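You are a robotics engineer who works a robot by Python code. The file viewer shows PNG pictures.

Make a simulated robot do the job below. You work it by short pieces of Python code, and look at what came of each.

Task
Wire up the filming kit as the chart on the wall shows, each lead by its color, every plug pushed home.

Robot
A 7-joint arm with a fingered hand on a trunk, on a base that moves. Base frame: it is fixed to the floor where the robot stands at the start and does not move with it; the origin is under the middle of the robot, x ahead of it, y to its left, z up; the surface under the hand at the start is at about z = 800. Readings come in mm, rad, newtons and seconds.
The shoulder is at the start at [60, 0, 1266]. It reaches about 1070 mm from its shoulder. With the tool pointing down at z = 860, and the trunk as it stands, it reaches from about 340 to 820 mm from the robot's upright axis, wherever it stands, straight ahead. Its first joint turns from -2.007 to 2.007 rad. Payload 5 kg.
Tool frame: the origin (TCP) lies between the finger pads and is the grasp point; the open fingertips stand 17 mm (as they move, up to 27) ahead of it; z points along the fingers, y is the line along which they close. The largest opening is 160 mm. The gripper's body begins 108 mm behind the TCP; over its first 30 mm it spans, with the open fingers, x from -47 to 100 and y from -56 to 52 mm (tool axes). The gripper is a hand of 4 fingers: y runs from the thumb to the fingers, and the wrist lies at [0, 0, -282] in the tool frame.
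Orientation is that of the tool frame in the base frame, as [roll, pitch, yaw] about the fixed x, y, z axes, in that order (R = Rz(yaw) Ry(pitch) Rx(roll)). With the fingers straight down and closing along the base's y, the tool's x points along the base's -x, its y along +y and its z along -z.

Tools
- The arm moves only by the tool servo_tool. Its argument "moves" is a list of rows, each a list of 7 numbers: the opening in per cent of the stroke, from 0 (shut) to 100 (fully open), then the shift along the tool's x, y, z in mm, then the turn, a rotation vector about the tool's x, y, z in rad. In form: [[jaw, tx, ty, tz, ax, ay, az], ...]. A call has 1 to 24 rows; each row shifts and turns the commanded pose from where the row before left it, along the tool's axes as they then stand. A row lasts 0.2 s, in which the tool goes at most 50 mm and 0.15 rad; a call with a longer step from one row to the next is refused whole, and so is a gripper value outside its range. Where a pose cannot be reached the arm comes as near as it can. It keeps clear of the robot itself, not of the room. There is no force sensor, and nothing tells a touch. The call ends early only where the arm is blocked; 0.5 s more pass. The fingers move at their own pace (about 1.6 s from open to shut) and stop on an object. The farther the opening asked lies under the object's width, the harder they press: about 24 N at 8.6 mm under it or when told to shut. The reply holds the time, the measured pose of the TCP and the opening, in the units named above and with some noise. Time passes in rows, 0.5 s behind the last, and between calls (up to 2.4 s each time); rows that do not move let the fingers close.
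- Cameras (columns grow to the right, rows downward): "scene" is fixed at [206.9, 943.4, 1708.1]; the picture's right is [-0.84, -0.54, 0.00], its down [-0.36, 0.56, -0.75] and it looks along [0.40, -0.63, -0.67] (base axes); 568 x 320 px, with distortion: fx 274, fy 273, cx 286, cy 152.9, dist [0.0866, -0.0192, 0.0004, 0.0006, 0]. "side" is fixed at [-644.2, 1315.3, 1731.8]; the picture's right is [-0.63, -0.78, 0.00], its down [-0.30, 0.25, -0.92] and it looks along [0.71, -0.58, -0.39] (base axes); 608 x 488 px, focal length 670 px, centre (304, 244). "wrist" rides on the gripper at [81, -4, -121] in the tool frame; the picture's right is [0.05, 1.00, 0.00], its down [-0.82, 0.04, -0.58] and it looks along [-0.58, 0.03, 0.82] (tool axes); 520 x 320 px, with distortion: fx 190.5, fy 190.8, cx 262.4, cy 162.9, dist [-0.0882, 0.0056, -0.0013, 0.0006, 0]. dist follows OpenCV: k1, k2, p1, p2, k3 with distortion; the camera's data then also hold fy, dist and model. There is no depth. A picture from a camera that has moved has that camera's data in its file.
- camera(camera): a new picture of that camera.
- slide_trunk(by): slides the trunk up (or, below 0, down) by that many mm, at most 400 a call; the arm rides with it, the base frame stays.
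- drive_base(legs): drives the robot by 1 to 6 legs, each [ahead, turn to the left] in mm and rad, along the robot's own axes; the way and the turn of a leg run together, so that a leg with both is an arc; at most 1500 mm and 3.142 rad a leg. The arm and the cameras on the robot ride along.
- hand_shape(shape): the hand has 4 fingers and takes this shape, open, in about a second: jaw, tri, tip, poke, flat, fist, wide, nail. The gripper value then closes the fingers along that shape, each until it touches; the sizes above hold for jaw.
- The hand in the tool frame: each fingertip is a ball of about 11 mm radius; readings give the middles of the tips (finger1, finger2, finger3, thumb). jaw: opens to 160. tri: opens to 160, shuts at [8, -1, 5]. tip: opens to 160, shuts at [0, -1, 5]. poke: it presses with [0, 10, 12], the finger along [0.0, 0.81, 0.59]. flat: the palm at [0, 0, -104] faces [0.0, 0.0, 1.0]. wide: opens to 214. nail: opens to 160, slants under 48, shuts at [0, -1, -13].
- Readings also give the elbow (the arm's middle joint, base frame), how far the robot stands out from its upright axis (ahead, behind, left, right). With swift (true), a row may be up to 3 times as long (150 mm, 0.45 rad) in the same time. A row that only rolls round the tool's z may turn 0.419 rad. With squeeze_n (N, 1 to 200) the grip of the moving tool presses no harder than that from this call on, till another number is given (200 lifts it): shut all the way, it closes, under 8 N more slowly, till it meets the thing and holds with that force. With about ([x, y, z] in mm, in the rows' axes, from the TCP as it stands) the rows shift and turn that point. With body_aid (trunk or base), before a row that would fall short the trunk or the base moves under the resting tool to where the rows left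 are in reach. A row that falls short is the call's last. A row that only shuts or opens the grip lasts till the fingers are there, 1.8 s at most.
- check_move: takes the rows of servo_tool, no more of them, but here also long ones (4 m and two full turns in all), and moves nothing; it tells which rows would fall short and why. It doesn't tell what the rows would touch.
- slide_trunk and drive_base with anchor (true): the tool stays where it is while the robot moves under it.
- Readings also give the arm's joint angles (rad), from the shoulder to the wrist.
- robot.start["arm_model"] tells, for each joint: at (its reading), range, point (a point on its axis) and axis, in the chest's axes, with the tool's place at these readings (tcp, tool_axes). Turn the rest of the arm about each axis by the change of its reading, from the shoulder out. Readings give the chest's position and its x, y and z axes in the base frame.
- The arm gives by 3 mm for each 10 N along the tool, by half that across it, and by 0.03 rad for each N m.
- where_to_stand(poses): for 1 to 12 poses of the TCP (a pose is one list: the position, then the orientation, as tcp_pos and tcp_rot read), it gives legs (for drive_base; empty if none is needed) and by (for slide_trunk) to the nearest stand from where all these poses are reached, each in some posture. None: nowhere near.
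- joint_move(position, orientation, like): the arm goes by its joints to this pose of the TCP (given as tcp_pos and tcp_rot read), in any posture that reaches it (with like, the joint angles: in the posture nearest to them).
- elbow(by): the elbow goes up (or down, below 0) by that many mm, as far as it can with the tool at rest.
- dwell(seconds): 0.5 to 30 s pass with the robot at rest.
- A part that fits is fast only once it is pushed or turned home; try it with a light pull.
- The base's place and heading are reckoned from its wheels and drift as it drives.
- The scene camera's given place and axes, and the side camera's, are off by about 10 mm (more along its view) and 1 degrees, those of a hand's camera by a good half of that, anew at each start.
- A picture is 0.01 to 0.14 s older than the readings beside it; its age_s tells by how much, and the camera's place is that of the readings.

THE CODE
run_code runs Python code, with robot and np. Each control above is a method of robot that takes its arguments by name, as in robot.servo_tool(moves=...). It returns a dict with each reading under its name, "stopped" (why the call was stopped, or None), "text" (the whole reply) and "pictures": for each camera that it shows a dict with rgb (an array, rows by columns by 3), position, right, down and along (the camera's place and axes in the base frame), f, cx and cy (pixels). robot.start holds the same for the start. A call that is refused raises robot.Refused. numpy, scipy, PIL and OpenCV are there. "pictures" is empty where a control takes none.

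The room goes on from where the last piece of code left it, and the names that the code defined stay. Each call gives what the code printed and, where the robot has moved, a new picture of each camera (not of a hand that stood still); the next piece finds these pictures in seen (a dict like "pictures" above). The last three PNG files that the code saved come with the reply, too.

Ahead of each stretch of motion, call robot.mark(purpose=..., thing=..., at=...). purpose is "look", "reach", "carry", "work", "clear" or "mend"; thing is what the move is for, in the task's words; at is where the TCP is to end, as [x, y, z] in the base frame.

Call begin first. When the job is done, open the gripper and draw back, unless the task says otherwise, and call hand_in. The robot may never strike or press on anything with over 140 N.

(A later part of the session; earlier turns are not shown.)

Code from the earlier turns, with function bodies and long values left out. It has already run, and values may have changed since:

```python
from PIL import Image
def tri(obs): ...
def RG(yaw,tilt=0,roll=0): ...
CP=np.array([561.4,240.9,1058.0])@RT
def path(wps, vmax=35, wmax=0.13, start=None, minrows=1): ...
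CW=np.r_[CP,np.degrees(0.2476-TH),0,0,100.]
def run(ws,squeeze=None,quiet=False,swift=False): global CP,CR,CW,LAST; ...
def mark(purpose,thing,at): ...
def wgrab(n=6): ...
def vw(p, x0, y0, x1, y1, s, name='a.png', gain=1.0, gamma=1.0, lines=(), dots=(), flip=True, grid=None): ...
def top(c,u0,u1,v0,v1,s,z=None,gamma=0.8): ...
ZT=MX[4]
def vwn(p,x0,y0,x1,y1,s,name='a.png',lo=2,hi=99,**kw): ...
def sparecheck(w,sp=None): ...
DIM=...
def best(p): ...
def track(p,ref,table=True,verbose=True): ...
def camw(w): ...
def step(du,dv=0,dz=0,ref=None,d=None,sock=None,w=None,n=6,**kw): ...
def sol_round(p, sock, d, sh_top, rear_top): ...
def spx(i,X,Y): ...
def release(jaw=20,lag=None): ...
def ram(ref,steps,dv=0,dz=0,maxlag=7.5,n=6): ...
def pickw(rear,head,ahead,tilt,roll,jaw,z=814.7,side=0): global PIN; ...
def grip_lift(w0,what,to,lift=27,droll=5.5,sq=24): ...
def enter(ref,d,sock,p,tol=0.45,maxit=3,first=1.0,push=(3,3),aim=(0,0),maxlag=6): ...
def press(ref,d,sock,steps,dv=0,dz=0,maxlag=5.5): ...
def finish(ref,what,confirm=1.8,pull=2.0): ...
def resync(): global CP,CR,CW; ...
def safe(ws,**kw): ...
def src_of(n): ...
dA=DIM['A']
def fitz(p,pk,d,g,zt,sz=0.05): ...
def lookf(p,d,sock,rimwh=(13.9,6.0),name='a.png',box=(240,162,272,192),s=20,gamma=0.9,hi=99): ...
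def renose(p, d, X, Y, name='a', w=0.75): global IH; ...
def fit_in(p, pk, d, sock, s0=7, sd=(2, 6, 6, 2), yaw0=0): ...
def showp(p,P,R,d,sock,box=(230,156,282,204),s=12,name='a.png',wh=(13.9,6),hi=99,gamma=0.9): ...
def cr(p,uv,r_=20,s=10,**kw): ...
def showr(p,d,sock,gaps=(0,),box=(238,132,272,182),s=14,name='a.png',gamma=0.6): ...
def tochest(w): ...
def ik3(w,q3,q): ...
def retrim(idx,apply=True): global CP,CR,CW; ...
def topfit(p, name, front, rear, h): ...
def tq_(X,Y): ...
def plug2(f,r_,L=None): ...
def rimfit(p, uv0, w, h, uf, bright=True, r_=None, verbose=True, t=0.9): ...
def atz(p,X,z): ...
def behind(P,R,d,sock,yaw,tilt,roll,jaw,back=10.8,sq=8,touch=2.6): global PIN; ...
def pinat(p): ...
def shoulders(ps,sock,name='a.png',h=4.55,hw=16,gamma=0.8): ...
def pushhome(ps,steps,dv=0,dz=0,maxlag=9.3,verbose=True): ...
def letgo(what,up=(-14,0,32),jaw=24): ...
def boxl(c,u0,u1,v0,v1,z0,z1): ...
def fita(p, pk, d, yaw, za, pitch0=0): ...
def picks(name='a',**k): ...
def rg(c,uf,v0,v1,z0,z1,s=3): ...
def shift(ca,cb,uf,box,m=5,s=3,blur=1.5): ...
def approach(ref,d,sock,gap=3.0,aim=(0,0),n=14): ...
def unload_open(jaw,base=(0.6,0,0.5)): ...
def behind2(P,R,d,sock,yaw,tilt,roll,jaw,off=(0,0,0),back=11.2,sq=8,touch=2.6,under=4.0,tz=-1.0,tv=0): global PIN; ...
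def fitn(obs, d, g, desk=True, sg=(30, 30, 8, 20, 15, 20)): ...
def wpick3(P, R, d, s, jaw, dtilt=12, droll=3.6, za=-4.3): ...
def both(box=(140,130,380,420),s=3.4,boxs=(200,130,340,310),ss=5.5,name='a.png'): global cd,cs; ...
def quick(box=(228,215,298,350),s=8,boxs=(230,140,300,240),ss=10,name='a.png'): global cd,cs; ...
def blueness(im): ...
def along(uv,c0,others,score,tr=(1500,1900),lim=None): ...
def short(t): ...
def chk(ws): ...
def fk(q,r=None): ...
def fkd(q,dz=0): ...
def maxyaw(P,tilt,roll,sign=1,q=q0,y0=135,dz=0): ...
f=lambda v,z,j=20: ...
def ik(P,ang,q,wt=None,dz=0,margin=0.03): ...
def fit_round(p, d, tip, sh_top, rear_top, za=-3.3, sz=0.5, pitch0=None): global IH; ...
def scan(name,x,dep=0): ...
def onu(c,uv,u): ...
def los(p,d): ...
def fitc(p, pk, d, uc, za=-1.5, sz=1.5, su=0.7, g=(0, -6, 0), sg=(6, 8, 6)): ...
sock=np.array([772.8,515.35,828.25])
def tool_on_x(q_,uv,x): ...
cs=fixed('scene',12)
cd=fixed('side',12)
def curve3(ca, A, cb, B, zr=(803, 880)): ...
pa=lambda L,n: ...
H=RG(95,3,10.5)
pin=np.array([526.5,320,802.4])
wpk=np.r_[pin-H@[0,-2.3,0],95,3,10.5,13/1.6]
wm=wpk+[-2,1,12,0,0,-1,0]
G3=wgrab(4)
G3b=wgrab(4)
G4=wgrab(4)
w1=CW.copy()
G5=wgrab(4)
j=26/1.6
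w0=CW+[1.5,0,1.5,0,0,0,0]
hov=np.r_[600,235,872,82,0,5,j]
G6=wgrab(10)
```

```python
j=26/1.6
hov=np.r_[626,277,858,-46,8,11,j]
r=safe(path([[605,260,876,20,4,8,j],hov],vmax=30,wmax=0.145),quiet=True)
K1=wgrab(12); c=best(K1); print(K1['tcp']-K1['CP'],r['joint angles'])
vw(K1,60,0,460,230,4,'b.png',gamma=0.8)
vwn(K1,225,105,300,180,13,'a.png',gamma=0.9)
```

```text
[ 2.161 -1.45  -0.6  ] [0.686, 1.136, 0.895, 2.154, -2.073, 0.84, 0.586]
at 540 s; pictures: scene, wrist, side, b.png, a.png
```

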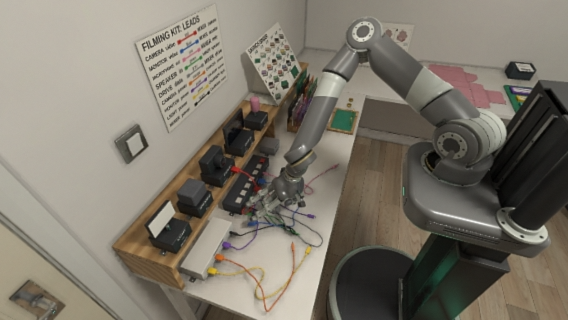

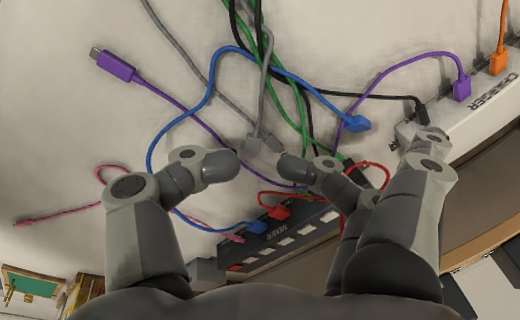

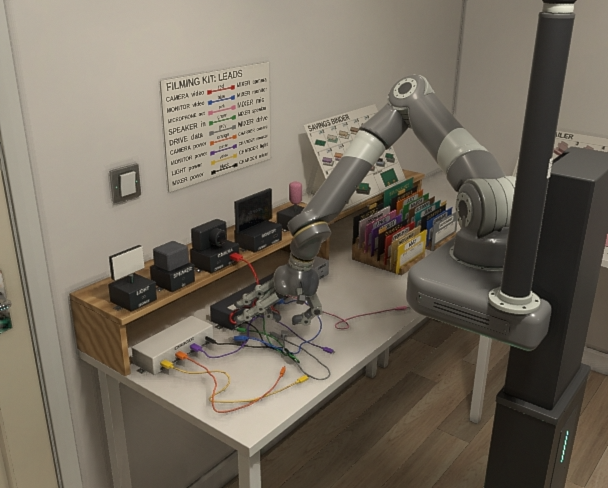

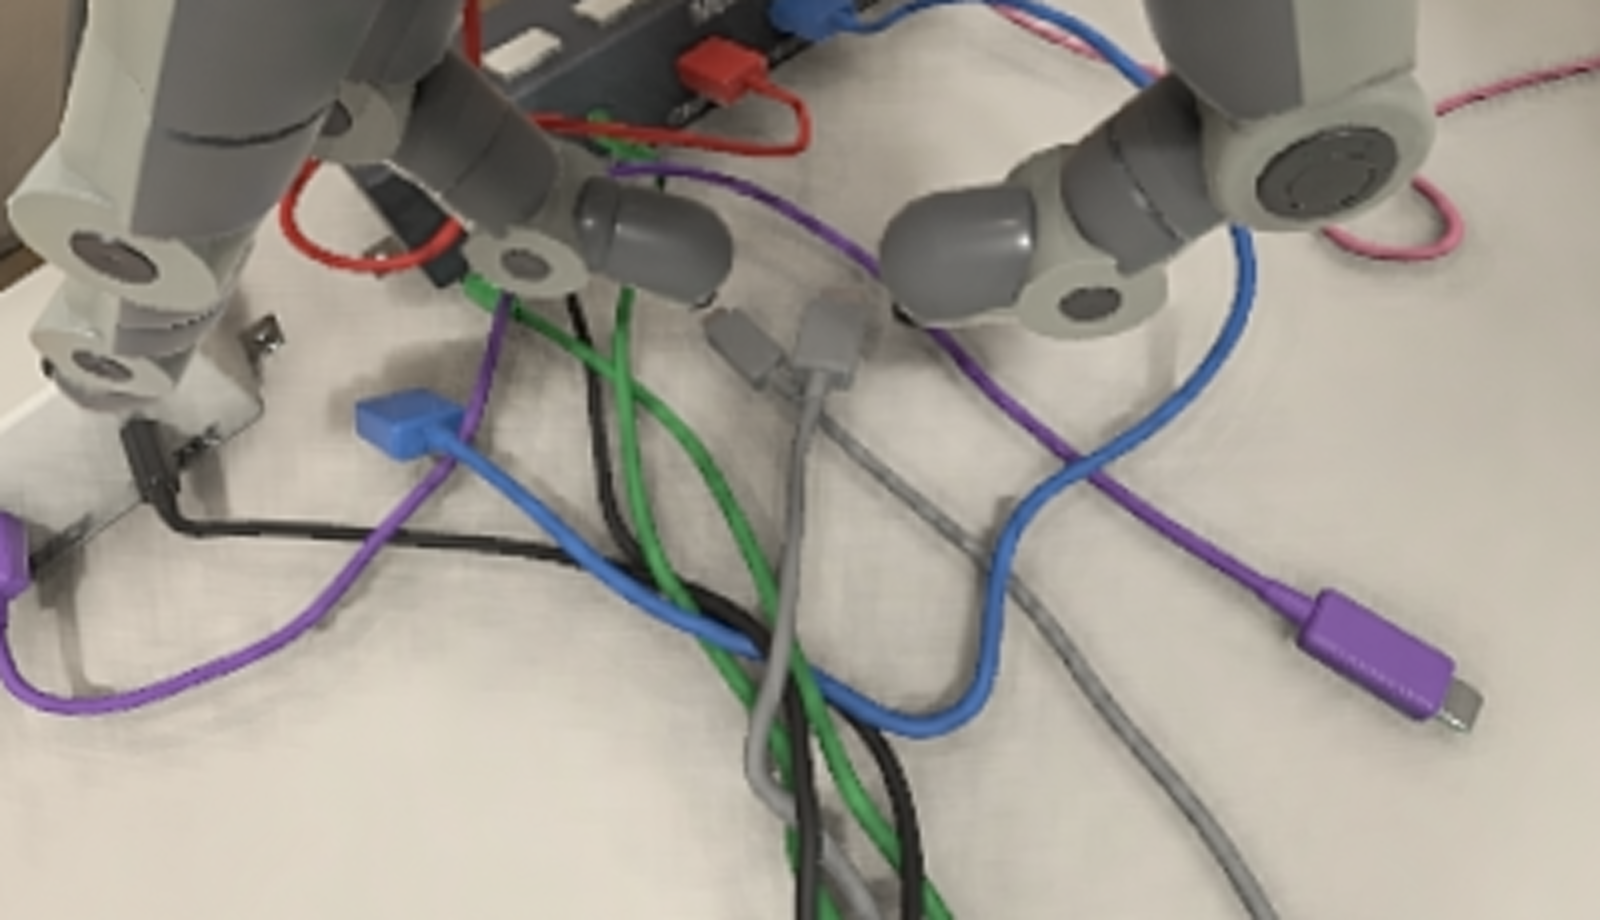

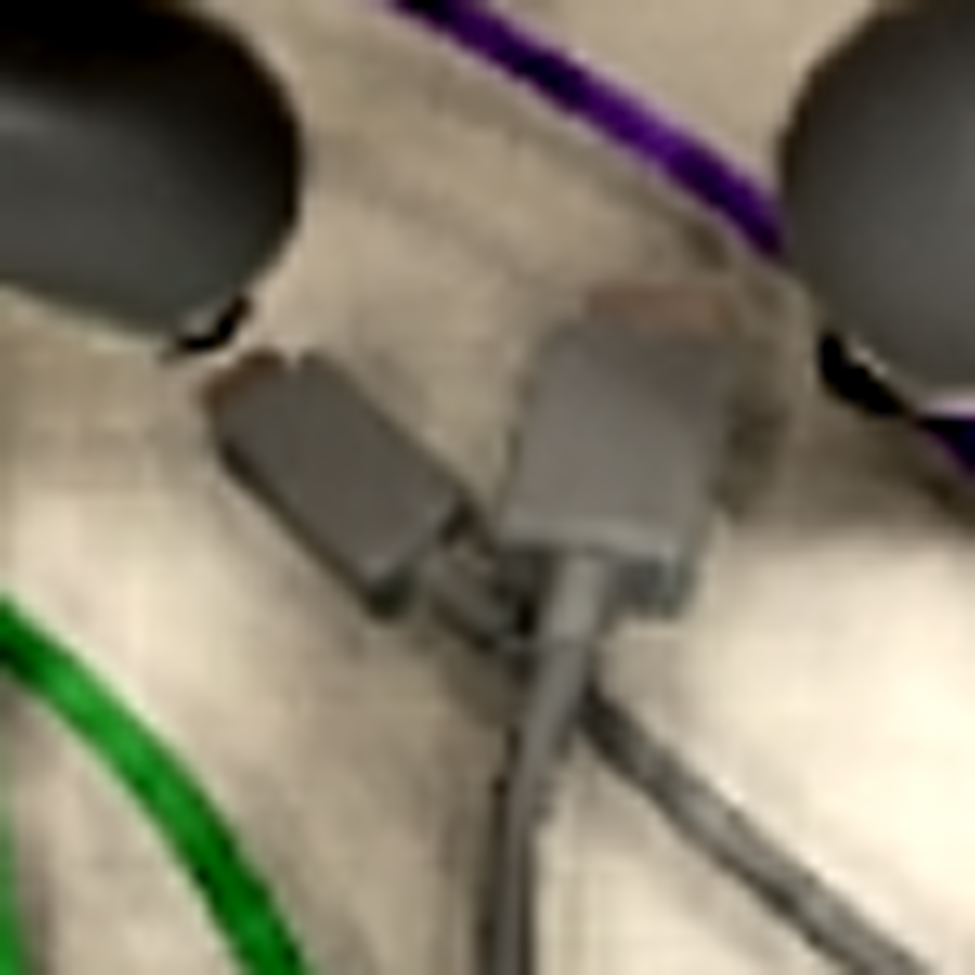

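```python
d=dA
pk=picks('a',flt=(545,322),frt=(740,336),rlt=(497,538),rrt=(690,555),rrb=(684,618),tlt=(592,296),trt=(733,300))
pkC=picks('a',flt=(212,415),frt=(322,352),rlt=(372,575),rrt=(470,492),rlb=(380,620))
P,R=fitn([(best(K1),pk,0.35)],d,np.array([655,250,807,-58,-8,0]),sg=(30,30,8,20,10,10))
PC_,RC_=fitn([(best(K1),pkC,0.35)],DIM['C'],np.array([678,275,805.4,-5,0,0]),sg=(30,30,8,20,3,5))
showp(K1,P,R,d,sock,box=(225,105,300,180),s=9,gamma=0.9)
showp(G6,P,R,d,sock,box=(185,115,250,175),s=10,gamma=0.9,name='b.png')
```

```text
shoulder [652.7 248.6 806.7] ang [-53.7  -9.9   3.4] rear [637.4 269.4 811.2] cost 9.3
shoulder [677.  272.4 805.5] ang [-5.9 -3.   0.8] rear [652.3 274.9 806.7] cost 4.5
at 540 s; pictures: a.png, b.png
```

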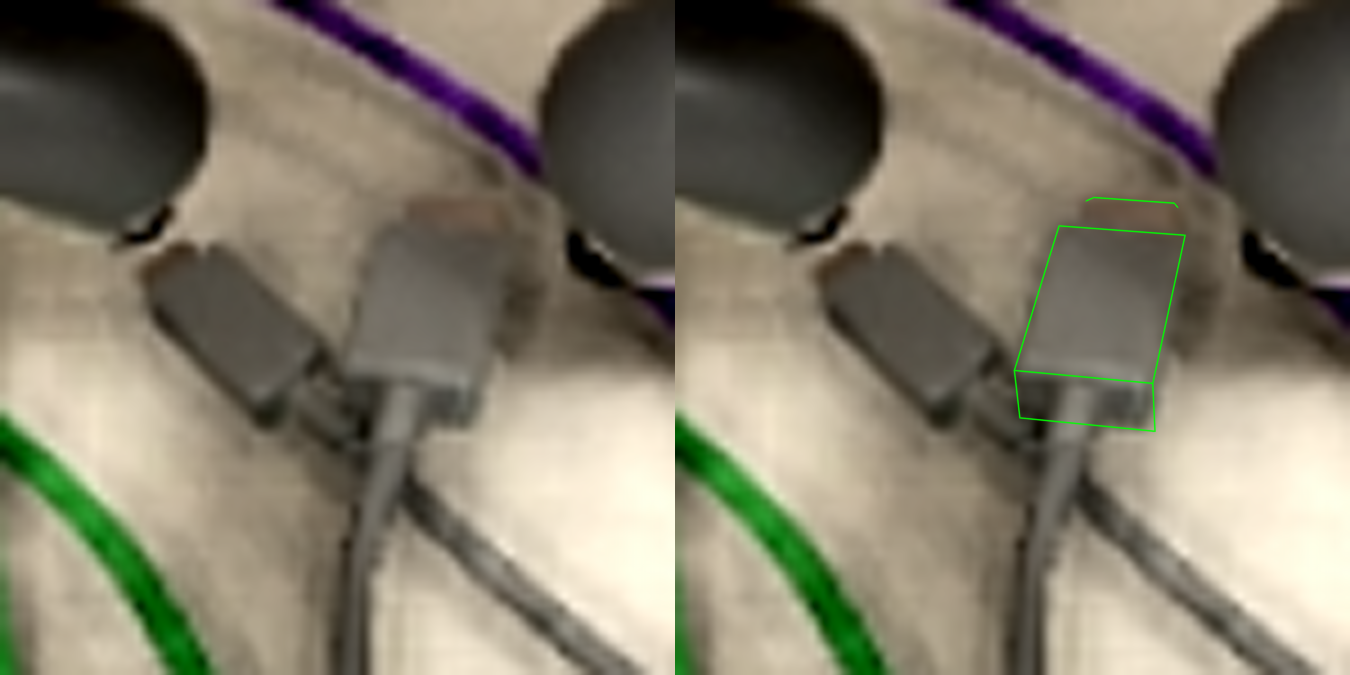

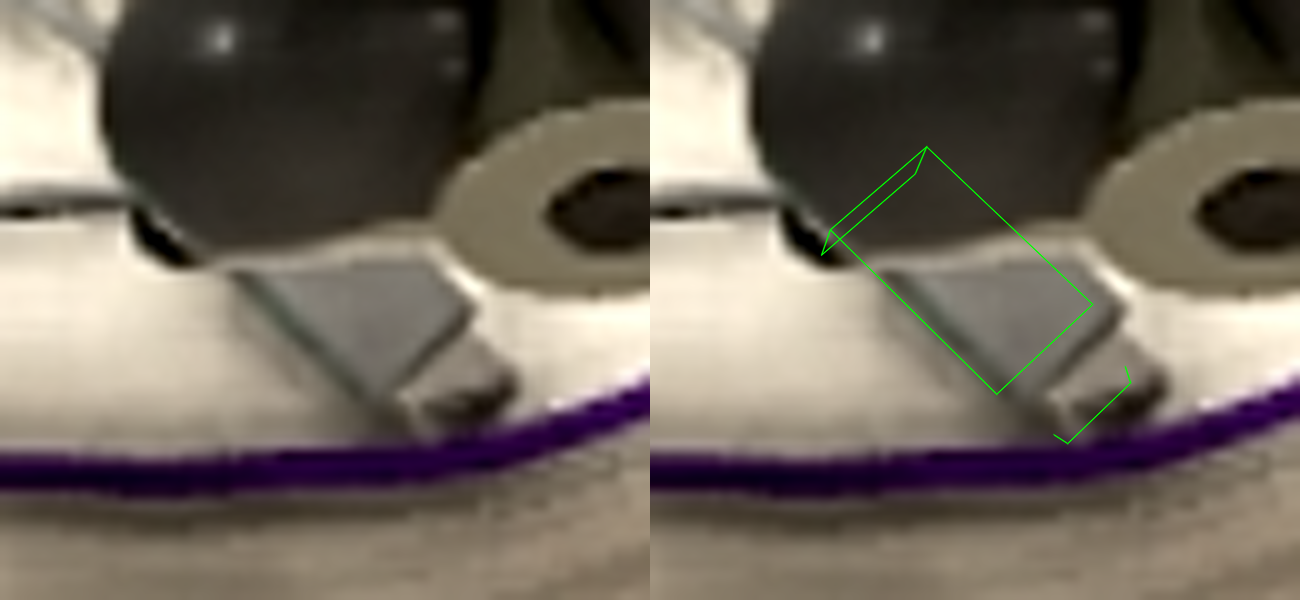

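```python
pin=P-R[:,0]*(d[0]-8)
H=RG(-43,7,13); wpk=np.r_[pin-H@[0,-2.0,-3.9],-43,7,13,23/1.6]; wpk[:3]-=0.5*(K1['tcp']-K1['CP']); print(wpk.round(1), sparecheck(wpk))
w1=wpk+[-1,1,13,0,0,0,0]
r=run(path([w1],vmax=16),quiet=True)
K2=wgrab(10); c2=track(K2,K1); print(K2['tcp']-K2['CP'])
showp(K2,P,R,d,sock,box=(228,115,296,180),s=10,gamma=0.9)
vw(K2,60,0,520,260,3.4,'b.png',gamma=0.8)
```

```text
[643.3 265.5 806.8 -43.    7.   13.   14.4] [array([744. , 330.8, 852.1]), array([700.2, 373.7, 843.2])]
track [ 0.47 -1.25 -0.13] [-0.04  0.17 -0.12] sd [0.1  0.13 0.16] n 22 17 res 0.11
[ 2.302 -1.9   -0.091]
at 541 s; pictures: scene, wrist, side, a.png, b.png
```

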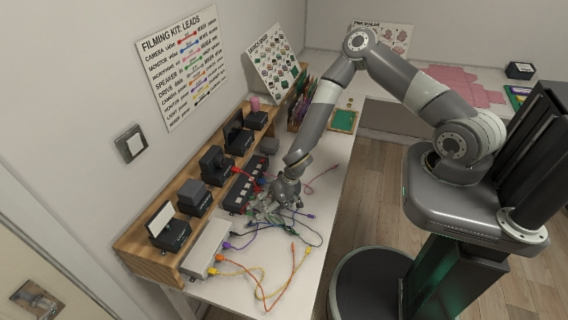

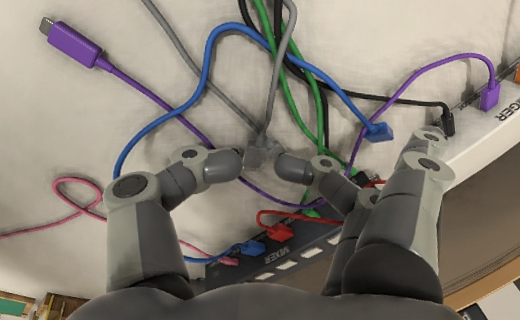

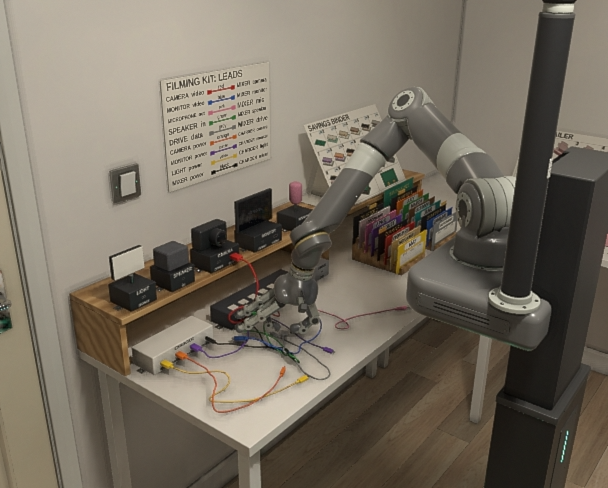

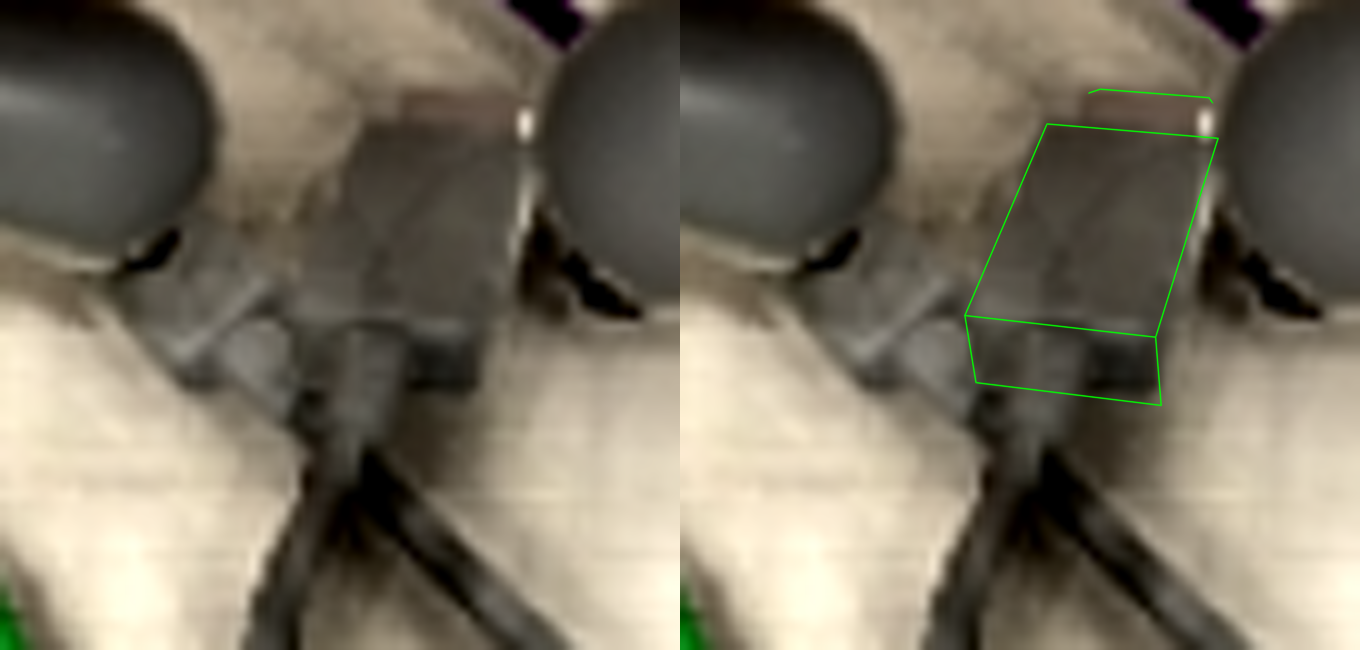

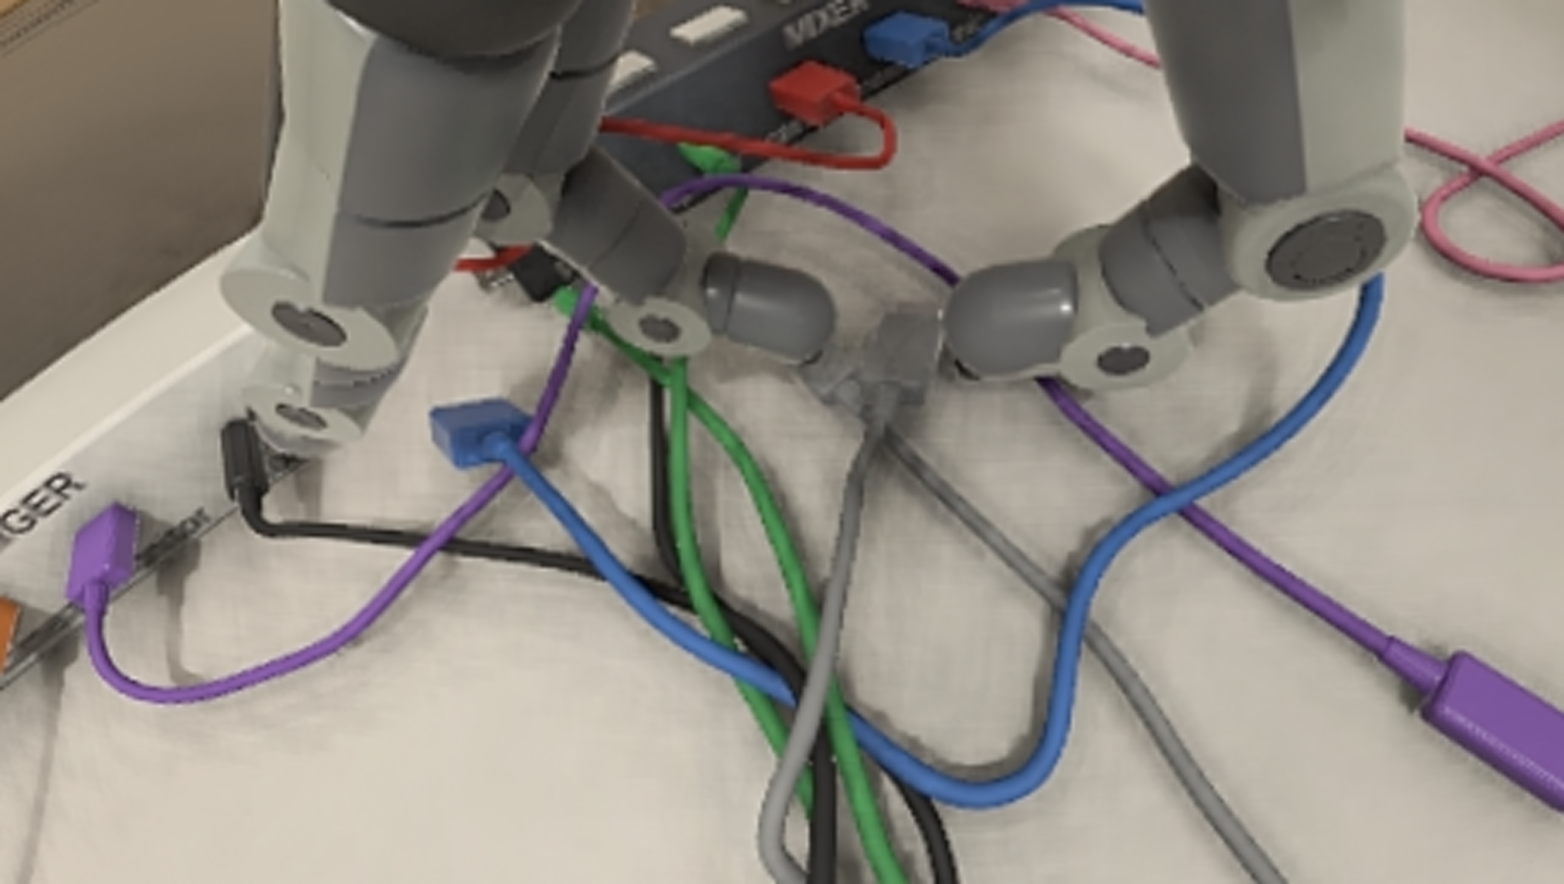

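```python
wpk=np.r_[pin-H@[0,-2.0,-4.0]-(K2['TP']-K2['CP']),-43,7,13,23/1.6]; wpk[:3]+=R[:,0]*0.5; print(wpk.round(1))
r=run([wpk+[-0.4,0.4,6,0,0,0,0],wpk+[0,0,1.5,0,0,0,0],wpk],quiet=True)
K3=wgrab(4); print(K3['tcp']-K3['CP'],K3['tips'])
w1=wpk.copy(); w1[6]=6.5/1.6
r=run([w1],squeeze=7); print(r['fingertips'])
K4=wgrab(4)
Image.fromarray(np.hstack([vwn(q_,226,120,292,190,11,None,gamma=0.9) for q_ in (K3,K4)])).save('a.png')
```

```text
[644.2 265.6 806.4 -43.    7.   13.   14.4]
[ 1.176 -0.708  1.261] [[ 30.1 117.4  -8.8]
 [ -0.5  22.7 -11.5]
 [-29.8 124.4 -14.9]
 [ -0.2 -23.8 -13.7]]
t 543.6 cmd [644.2 265.6 806.4 -43.    7.   13.    4.1] err [ 1.3 -0.9  1.2] [ 0.08  0.08 -0.26] w 10.1 q [ 0.69  1.24  0.82  2.06 -2.14  0.74  0.55] tips [-0.4, 13.6, -12.2] [0.5, -19.6, -13.8]
[[30.5, 114.1, -6.0], [-0.4, 13.6, -12.2], [-30.0, 115.4, -6.1], [0.5, -19.6, -13.8]]
at 544 s; pictures: scene, wrist, side, a.png
```

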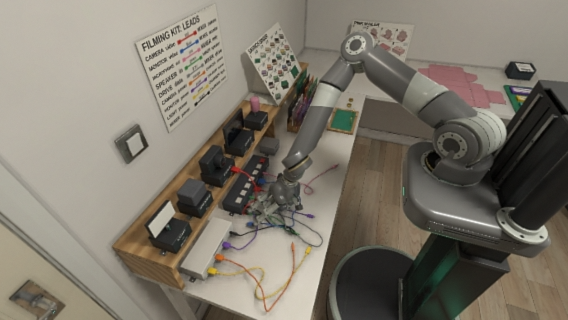

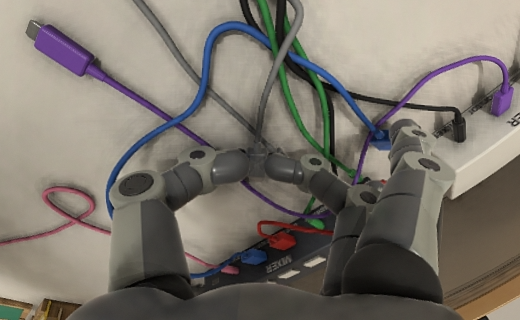

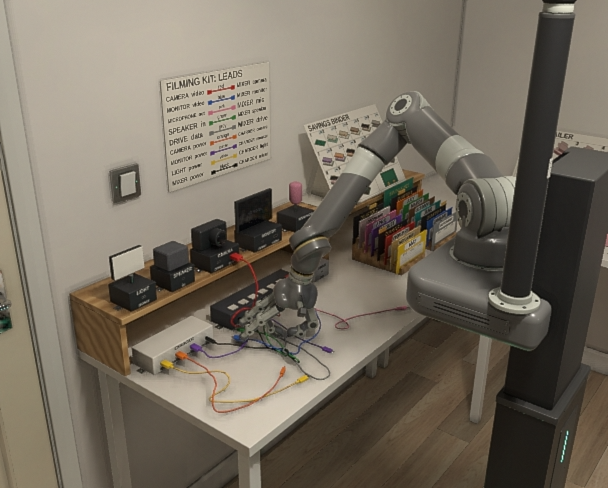

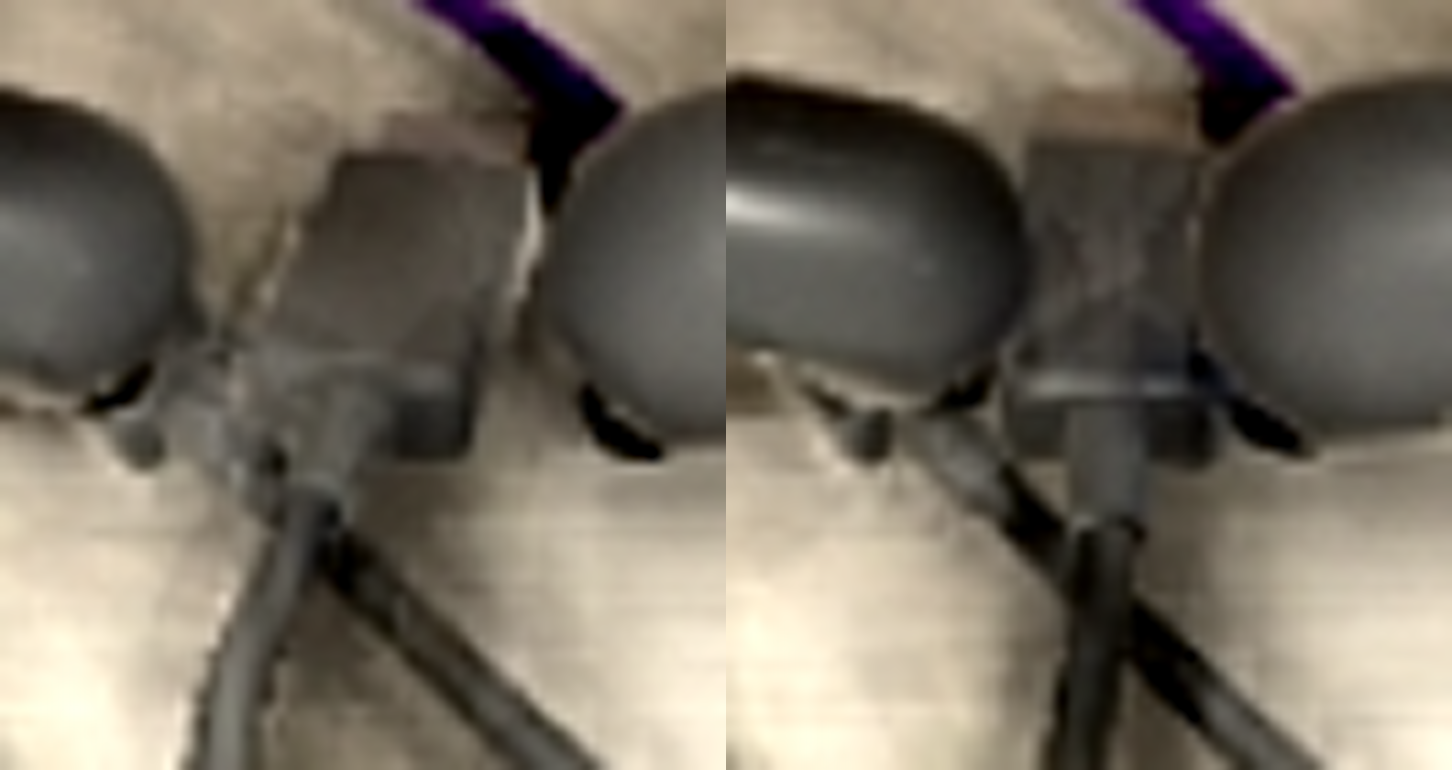

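```python
mark('carry','gray lead, big plug',[670,330,1340])
jw=4.5/1.6; w1=CW.copy(); w1[6]=jw
ws=[w1+[0,0,4,0,0,0,0],w1+[-1,1,12,0,1,0,0]]
W=[[642,276,855,-40,14,12,jw],[652,305,950,-28,32,8,jw],[664,325,1070,-15,45,6,jw]]
ws+=path(W,vmax=26,wmax=0.1,start=ws[-1]); print(len(ws))
r=safe(ws,squeeze=11,quiet=True); K5=wgrab(2); print(r['gripper_width'],r['fingertips'])
quick(box=(215,215,345,385),s=5,boxs=(230,140,330,255),ss=7.3)
vw(K5,130,0,390,200,4,'b.png',gamma=0.8)
```

```text
14
7.2 [[30.7, 94.4, 4.1], [-0.6, 13.9, -10.9], [-30.1, 93.9, 4.4], [0.3, -19.2, -13.7]]
at 547 s; pictures: scene, wrist, side, a.png, b.png
```

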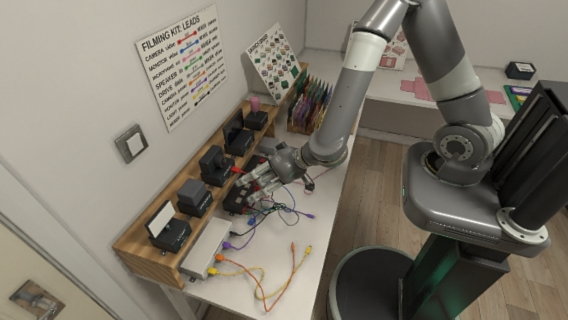

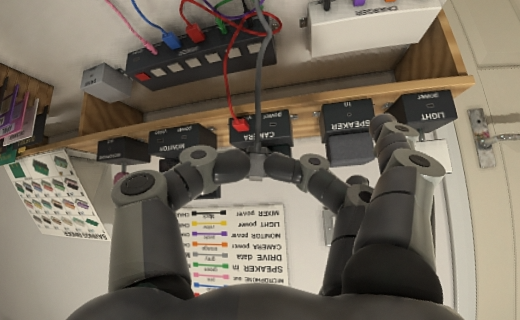

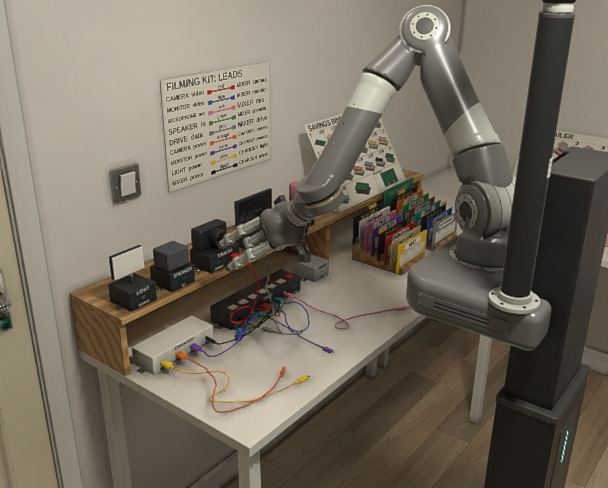

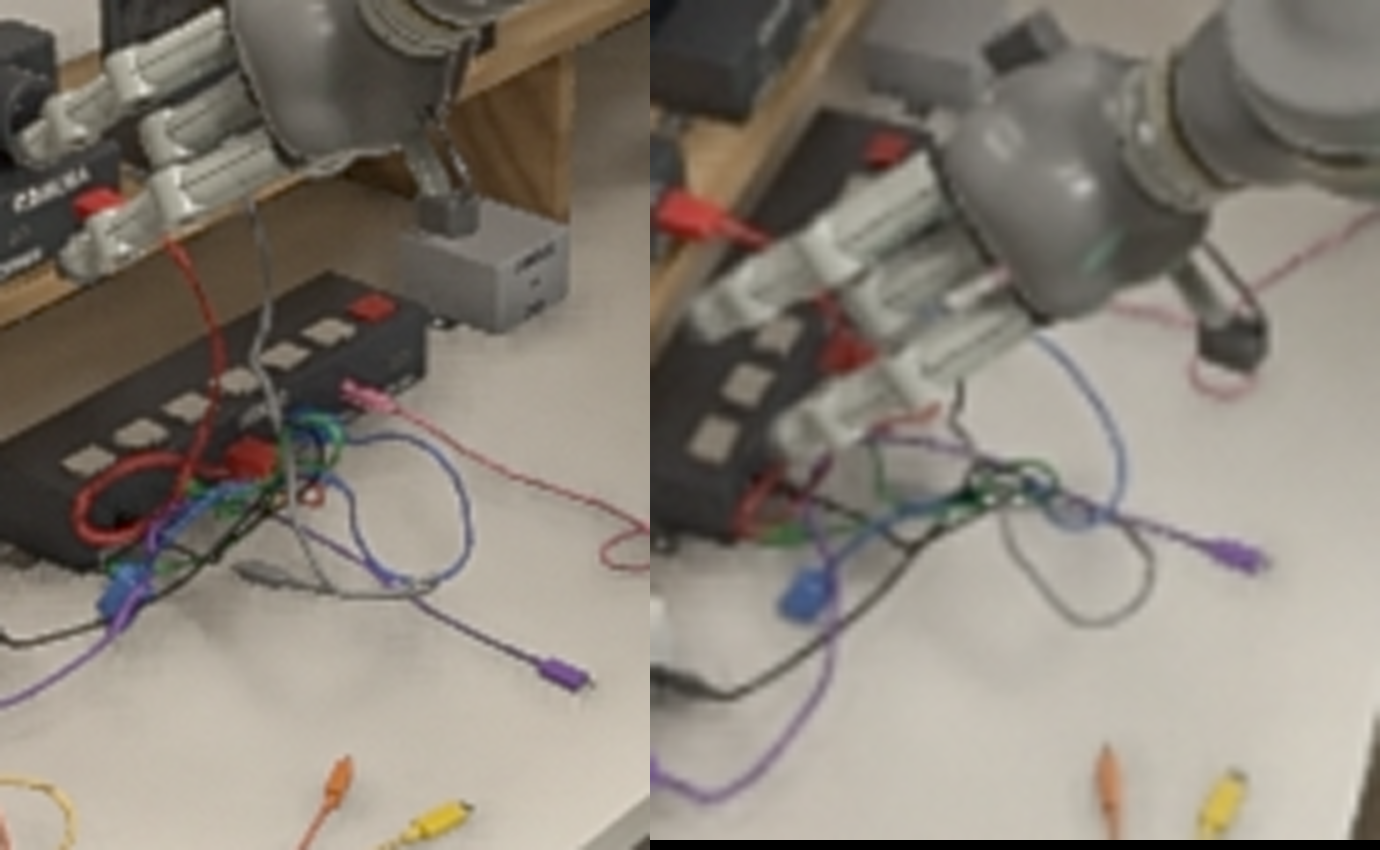

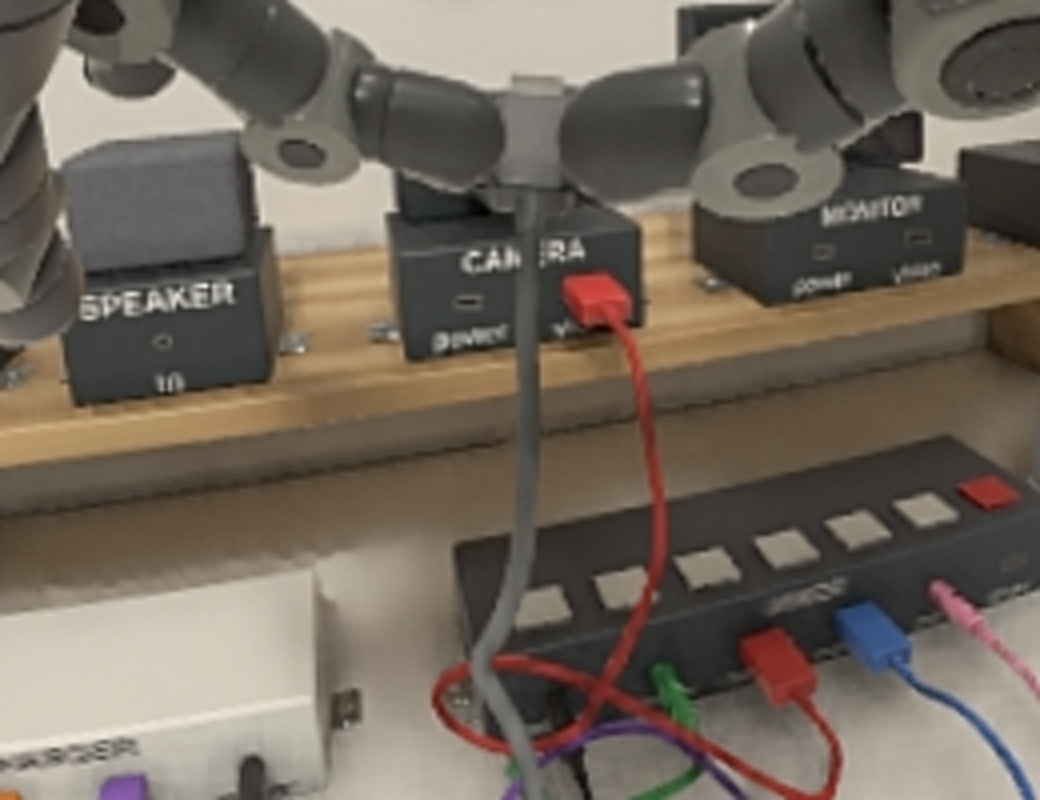

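```python
W=[[650,330,1190,-10,50,6,jw]]
r=safe(path(W,vmax=24,wmax=0.1),quiet=True); K5=wgrab(2); print(r['gripper_width'])
quick(box=(215,215,345,385),s=5,boxs=(230,140,330,255),ss=7.3)
vw(K5,130,0,390,200,4,'b.png',gamma=0.8)
```

```text
7.2
at 549 s; pictures: scene, wrist, side, a.png, b.png
```

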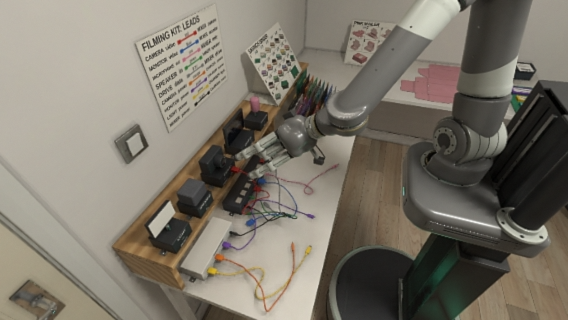

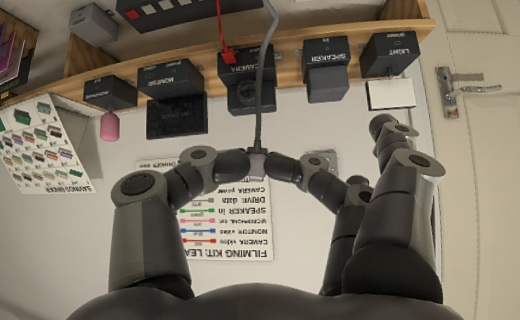

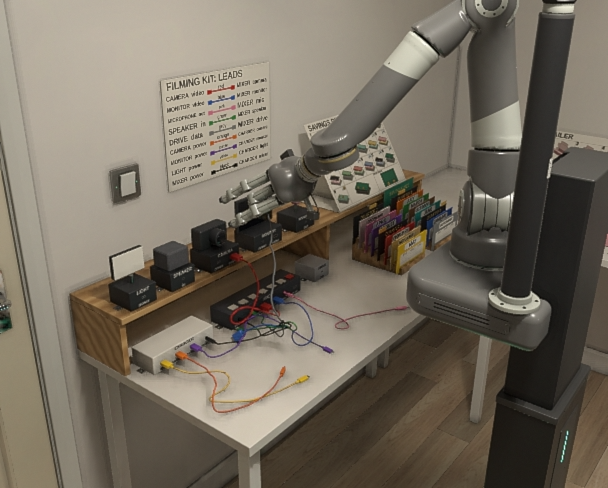

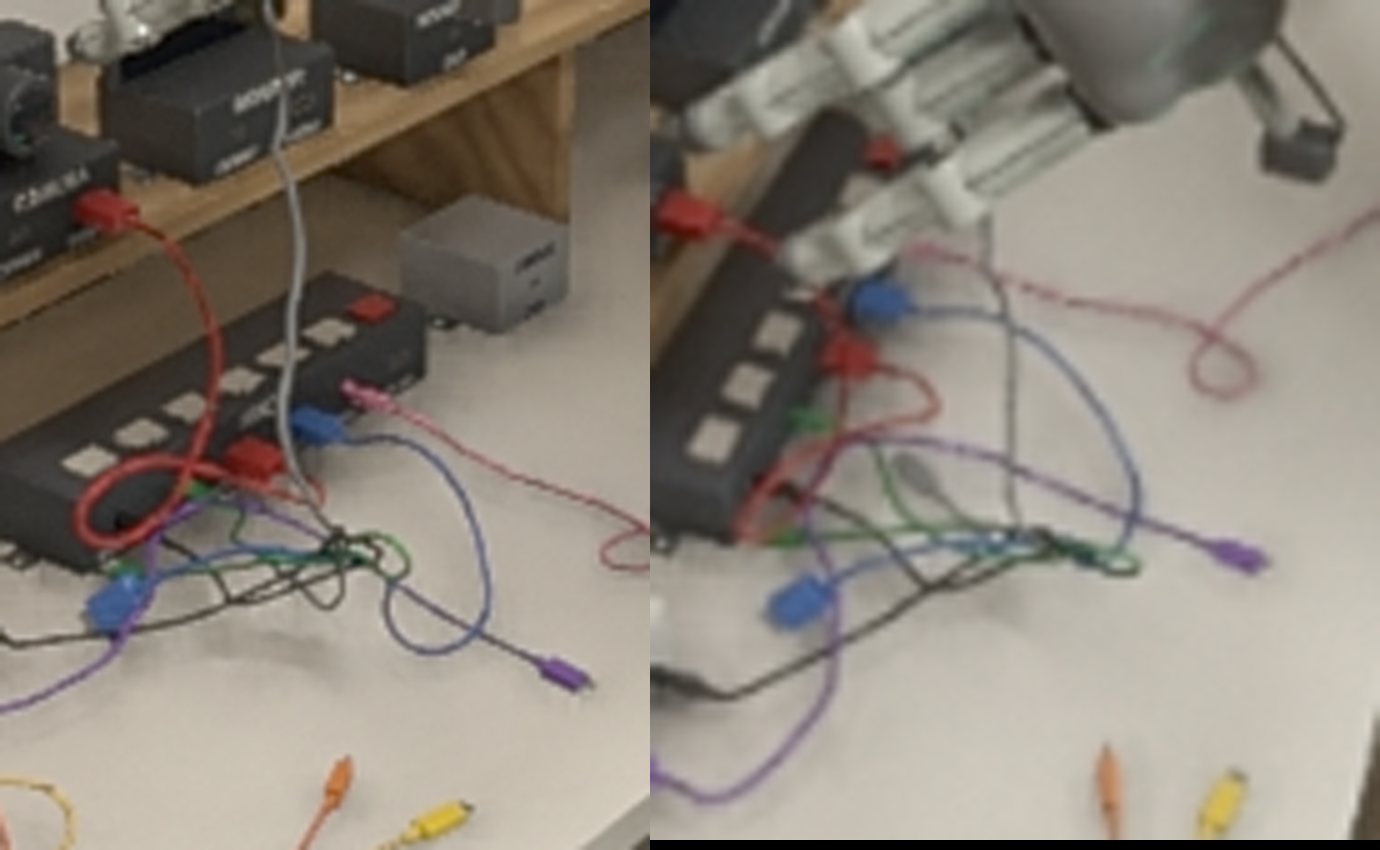

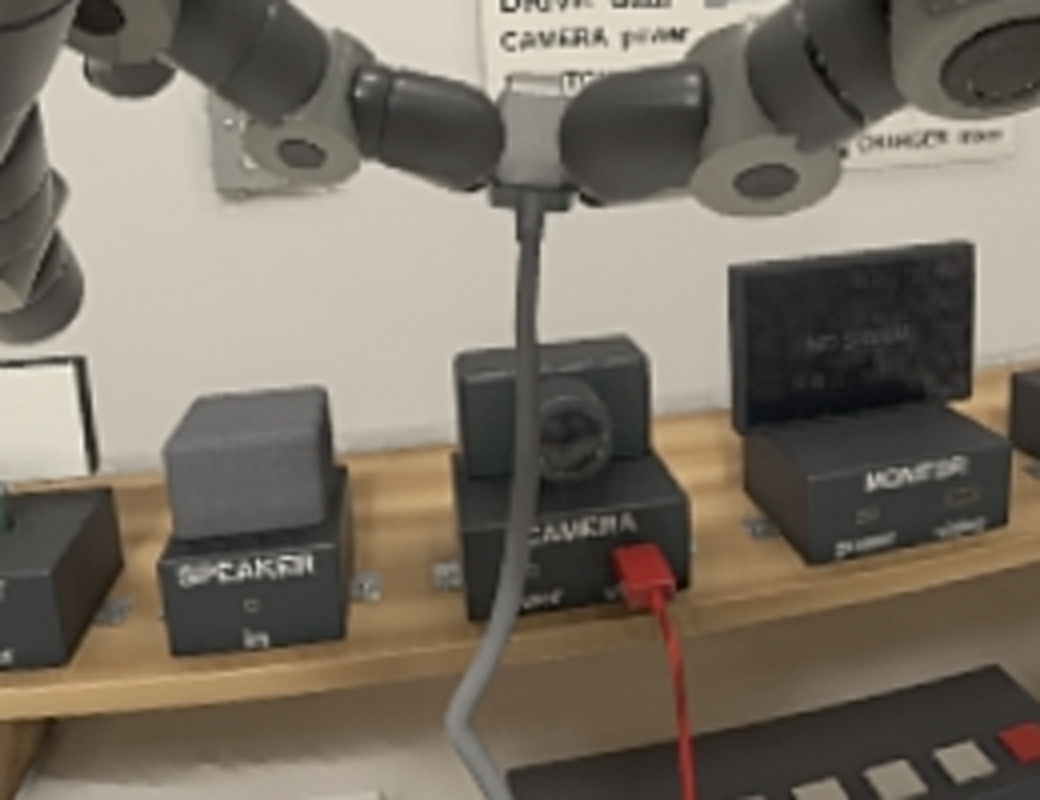

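```python
W=[[640,328,1335,-8,52,6,jw]]
r=safe(path(W,vmax=24,wmax=0.1),quiet=True); K5=wgrab(2); print(r['gripper_width'])
quick(box=(215,215,345,385),s=5,boxs=(230,140,330,255),ss=7.3)
vw(K5,200,100,320,200,5,'b.png',gamma=0.8)
```

```text
7.2
at 551 s; pictures: scene, wrist, side, a.png, b.png
```

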